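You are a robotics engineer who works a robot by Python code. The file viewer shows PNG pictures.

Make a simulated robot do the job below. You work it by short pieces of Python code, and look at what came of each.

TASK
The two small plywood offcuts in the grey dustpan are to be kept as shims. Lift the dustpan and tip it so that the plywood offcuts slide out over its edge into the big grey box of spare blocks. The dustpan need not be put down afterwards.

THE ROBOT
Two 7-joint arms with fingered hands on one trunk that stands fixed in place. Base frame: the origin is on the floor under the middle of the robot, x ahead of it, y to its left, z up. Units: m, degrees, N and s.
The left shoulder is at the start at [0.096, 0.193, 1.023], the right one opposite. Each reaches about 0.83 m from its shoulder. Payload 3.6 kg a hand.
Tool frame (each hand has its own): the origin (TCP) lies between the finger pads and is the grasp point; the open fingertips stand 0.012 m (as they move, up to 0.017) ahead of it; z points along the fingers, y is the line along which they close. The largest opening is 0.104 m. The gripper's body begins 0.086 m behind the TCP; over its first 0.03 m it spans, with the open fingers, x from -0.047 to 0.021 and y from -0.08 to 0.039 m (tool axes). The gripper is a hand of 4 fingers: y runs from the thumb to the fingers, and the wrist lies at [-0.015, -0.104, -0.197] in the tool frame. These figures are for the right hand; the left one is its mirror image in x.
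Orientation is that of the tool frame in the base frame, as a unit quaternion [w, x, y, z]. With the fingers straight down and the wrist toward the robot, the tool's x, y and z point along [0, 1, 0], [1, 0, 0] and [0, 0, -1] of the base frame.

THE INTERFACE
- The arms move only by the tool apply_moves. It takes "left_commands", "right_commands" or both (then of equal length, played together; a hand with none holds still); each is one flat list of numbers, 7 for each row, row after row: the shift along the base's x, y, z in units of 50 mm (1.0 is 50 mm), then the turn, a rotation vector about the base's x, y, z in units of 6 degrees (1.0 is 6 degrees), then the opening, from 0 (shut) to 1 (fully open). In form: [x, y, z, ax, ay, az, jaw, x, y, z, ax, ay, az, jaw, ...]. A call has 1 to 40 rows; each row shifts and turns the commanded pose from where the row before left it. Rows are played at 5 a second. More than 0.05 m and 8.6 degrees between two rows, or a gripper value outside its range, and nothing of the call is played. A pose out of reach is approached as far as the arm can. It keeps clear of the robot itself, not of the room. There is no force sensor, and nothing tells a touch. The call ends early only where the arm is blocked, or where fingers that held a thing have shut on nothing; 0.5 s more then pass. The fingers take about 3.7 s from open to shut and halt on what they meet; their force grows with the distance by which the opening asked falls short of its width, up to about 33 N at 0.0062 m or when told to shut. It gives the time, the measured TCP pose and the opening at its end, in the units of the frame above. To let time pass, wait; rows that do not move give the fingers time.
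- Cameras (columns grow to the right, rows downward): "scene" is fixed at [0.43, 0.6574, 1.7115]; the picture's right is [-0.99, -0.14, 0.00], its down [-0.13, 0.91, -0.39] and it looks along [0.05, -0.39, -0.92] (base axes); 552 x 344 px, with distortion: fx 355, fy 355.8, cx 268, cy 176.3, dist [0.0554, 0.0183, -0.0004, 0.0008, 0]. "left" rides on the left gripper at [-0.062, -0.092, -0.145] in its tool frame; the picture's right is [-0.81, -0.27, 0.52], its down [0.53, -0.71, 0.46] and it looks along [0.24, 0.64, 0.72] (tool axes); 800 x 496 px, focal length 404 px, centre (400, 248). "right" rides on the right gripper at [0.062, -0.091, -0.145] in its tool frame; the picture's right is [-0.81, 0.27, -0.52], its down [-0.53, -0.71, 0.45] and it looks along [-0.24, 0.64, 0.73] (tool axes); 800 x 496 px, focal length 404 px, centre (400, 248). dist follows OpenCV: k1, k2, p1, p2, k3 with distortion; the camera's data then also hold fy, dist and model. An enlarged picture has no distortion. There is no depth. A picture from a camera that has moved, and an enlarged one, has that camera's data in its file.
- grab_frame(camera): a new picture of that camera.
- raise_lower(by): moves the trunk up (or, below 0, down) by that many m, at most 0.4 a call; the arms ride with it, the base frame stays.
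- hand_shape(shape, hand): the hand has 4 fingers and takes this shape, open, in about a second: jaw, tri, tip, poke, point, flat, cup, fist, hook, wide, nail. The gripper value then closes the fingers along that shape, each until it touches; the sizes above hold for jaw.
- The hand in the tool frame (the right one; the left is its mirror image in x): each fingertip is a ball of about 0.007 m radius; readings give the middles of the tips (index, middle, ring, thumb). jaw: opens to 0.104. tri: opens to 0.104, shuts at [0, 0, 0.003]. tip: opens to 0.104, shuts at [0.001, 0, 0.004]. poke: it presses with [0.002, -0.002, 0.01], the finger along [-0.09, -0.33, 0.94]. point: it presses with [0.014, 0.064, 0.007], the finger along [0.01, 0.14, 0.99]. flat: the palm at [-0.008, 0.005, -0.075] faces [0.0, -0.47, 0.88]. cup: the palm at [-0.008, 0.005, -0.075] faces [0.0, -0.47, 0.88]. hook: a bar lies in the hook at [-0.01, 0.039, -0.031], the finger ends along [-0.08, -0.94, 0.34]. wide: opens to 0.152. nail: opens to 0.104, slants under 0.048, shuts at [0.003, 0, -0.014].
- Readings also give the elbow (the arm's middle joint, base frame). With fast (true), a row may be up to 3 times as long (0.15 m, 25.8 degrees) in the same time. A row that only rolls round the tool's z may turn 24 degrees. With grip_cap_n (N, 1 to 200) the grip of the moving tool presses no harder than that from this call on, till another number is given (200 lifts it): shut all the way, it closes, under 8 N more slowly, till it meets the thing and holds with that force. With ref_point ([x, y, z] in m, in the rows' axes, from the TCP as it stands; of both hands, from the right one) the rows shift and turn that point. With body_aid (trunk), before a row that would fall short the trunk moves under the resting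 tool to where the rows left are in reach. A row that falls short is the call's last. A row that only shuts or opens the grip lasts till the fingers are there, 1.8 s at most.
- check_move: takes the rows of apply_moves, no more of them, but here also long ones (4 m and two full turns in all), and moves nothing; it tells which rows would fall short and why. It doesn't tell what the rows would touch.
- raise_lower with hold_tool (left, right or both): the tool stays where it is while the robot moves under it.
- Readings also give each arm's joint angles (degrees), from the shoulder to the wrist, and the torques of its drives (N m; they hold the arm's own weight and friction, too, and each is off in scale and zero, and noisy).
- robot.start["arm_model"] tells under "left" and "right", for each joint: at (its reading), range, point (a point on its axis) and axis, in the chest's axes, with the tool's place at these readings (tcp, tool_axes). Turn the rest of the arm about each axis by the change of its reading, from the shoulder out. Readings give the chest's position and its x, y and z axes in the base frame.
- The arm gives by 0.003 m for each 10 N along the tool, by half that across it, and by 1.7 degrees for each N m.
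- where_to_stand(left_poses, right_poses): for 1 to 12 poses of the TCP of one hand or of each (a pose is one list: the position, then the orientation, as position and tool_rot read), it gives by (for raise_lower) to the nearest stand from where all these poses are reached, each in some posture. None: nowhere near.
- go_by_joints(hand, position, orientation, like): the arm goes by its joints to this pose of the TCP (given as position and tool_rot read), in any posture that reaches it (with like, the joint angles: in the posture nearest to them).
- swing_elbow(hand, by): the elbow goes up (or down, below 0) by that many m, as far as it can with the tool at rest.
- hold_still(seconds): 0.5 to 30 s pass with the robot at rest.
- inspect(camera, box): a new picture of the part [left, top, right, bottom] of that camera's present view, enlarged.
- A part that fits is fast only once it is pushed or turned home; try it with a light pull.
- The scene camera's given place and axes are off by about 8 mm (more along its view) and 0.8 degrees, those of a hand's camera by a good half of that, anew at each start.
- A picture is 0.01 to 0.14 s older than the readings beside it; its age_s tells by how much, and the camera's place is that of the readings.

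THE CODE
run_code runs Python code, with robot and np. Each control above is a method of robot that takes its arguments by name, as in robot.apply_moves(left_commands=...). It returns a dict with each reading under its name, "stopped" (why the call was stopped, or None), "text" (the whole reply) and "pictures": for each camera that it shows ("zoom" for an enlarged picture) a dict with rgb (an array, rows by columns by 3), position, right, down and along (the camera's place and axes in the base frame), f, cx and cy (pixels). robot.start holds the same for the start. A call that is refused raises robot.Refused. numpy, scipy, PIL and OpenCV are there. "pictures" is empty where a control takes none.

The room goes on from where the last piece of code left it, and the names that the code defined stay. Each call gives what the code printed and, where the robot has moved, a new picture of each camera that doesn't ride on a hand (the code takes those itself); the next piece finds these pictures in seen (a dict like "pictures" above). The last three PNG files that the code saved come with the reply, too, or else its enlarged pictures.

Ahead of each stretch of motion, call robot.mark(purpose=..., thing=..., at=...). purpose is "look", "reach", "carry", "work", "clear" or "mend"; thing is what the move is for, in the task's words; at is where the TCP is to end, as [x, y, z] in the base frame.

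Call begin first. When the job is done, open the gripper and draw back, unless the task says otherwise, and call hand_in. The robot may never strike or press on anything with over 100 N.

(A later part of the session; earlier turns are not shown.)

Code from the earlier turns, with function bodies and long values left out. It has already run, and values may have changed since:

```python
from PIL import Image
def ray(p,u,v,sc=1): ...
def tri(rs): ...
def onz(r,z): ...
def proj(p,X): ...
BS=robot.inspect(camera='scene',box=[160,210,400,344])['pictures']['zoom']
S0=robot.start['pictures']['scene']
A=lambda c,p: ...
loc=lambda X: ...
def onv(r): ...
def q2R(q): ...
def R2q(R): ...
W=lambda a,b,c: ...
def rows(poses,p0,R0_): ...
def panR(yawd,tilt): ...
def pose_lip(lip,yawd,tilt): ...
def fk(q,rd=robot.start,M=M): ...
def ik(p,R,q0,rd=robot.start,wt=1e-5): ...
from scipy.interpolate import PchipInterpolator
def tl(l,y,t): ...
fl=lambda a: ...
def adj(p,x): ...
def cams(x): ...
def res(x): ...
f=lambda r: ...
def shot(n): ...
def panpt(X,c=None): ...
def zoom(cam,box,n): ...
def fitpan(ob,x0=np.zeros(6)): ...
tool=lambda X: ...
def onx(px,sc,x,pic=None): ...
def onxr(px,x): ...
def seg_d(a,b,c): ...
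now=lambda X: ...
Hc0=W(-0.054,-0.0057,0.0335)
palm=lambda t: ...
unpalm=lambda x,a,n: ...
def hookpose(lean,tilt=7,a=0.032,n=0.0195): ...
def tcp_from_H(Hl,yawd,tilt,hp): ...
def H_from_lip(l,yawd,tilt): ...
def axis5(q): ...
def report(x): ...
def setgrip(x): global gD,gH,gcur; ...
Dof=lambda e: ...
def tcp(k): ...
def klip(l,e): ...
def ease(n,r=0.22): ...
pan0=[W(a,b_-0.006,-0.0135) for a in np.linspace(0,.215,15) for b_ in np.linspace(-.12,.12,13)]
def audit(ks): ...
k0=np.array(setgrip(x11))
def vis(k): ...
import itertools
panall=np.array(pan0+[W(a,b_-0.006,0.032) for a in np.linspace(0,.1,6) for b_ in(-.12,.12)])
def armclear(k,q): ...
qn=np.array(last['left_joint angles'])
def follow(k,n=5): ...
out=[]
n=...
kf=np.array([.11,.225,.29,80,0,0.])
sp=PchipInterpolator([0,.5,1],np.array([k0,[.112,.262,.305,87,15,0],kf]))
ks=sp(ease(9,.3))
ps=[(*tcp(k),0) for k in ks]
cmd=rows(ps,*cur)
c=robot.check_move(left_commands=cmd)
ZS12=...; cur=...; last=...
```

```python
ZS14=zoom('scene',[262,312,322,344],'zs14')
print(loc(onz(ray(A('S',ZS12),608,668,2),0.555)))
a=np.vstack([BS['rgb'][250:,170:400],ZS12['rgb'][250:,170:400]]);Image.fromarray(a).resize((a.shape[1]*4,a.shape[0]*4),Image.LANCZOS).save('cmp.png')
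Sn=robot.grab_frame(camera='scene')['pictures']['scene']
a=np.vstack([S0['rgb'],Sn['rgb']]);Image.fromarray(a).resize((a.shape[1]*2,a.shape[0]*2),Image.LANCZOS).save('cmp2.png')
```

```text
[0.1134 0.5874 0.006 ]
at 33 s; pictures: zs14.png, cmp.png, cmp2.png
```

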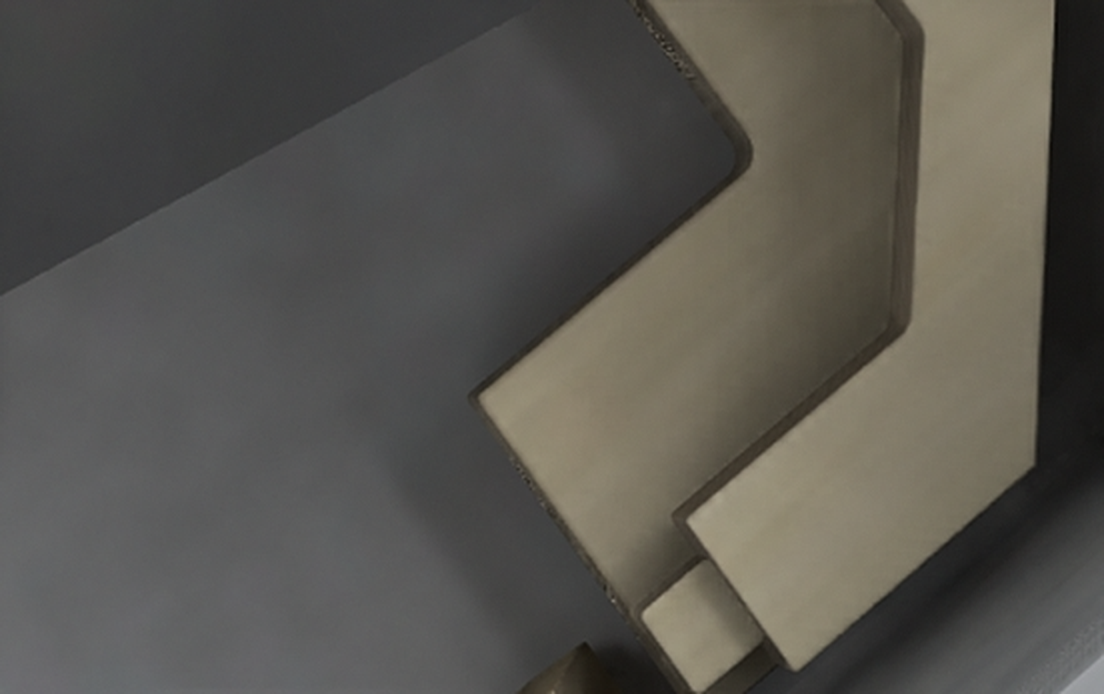

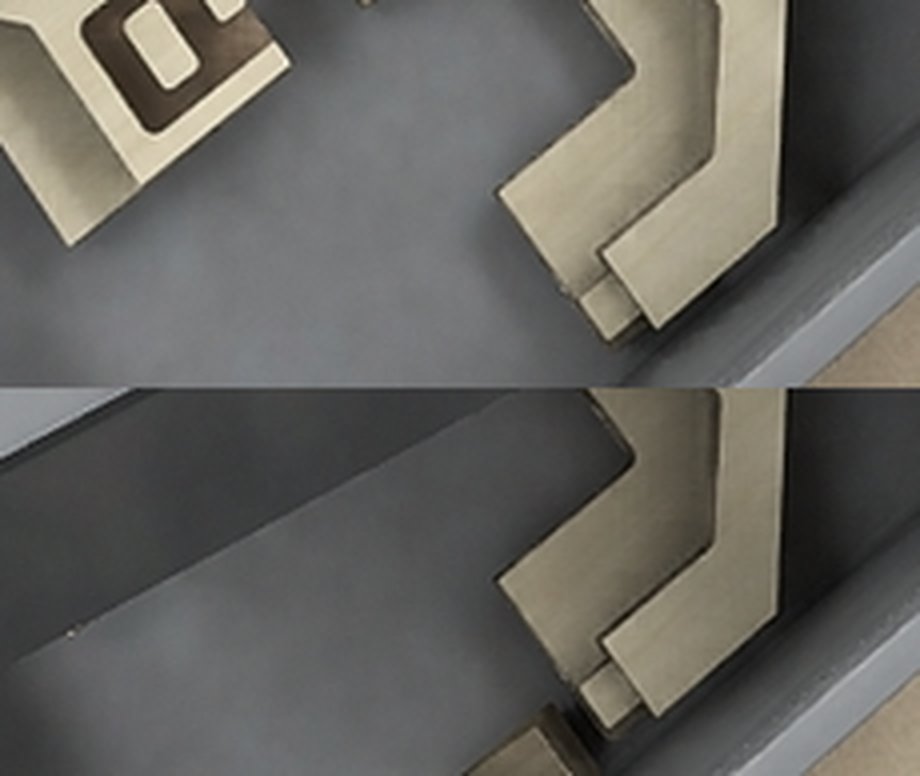

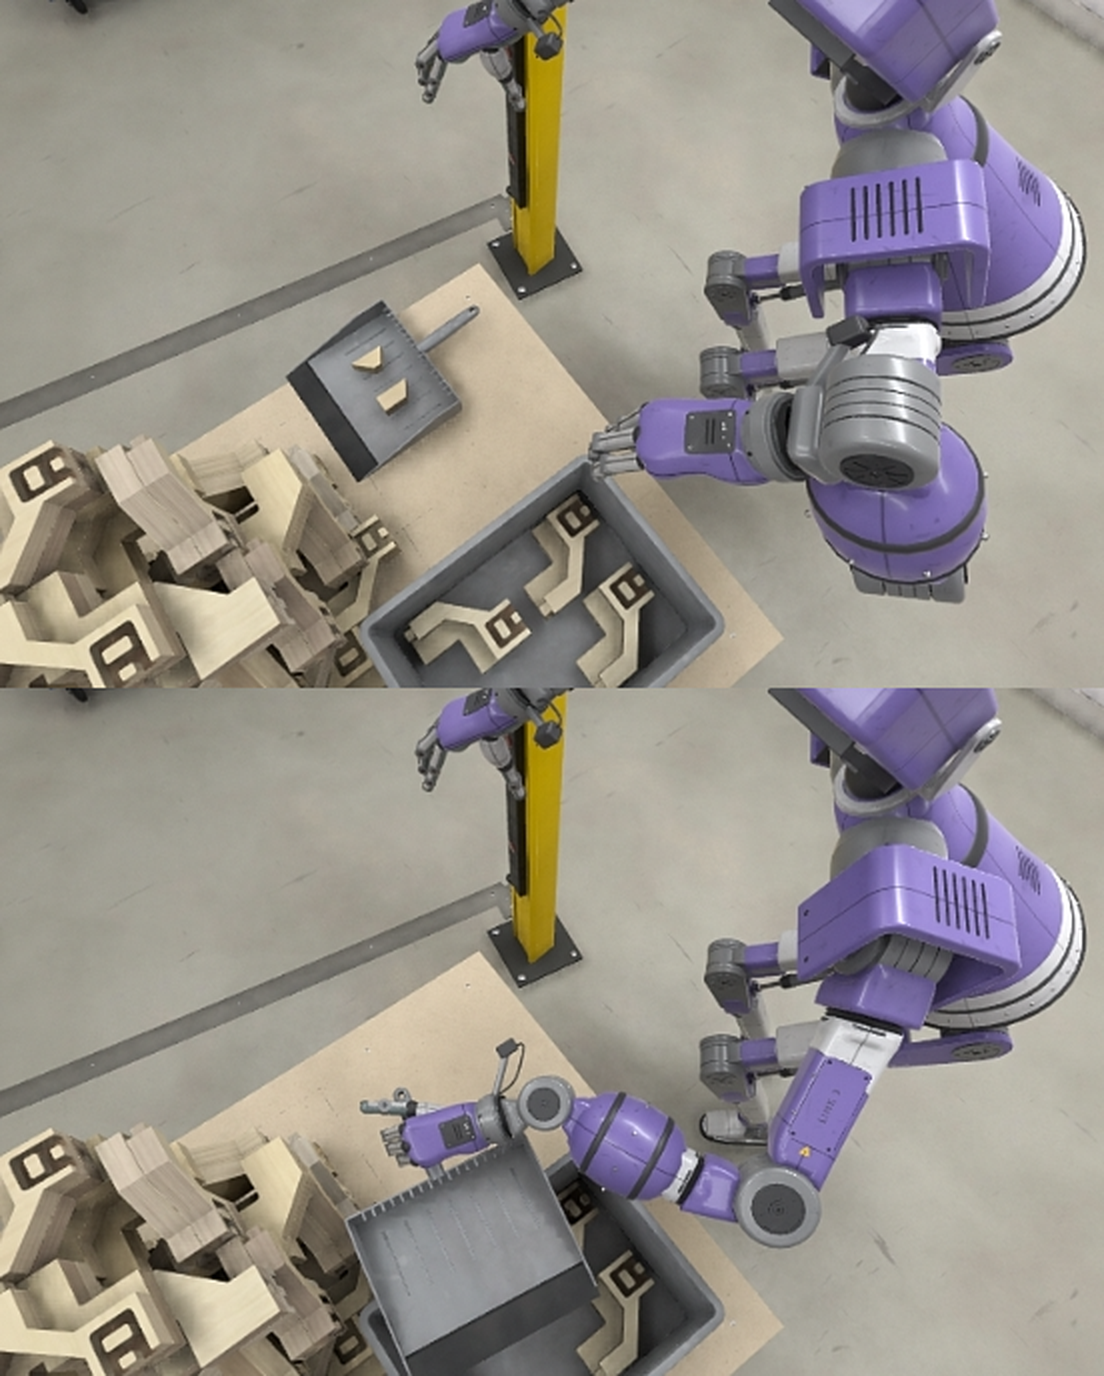

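Request:
hand_in()

```text
Handed in.
```

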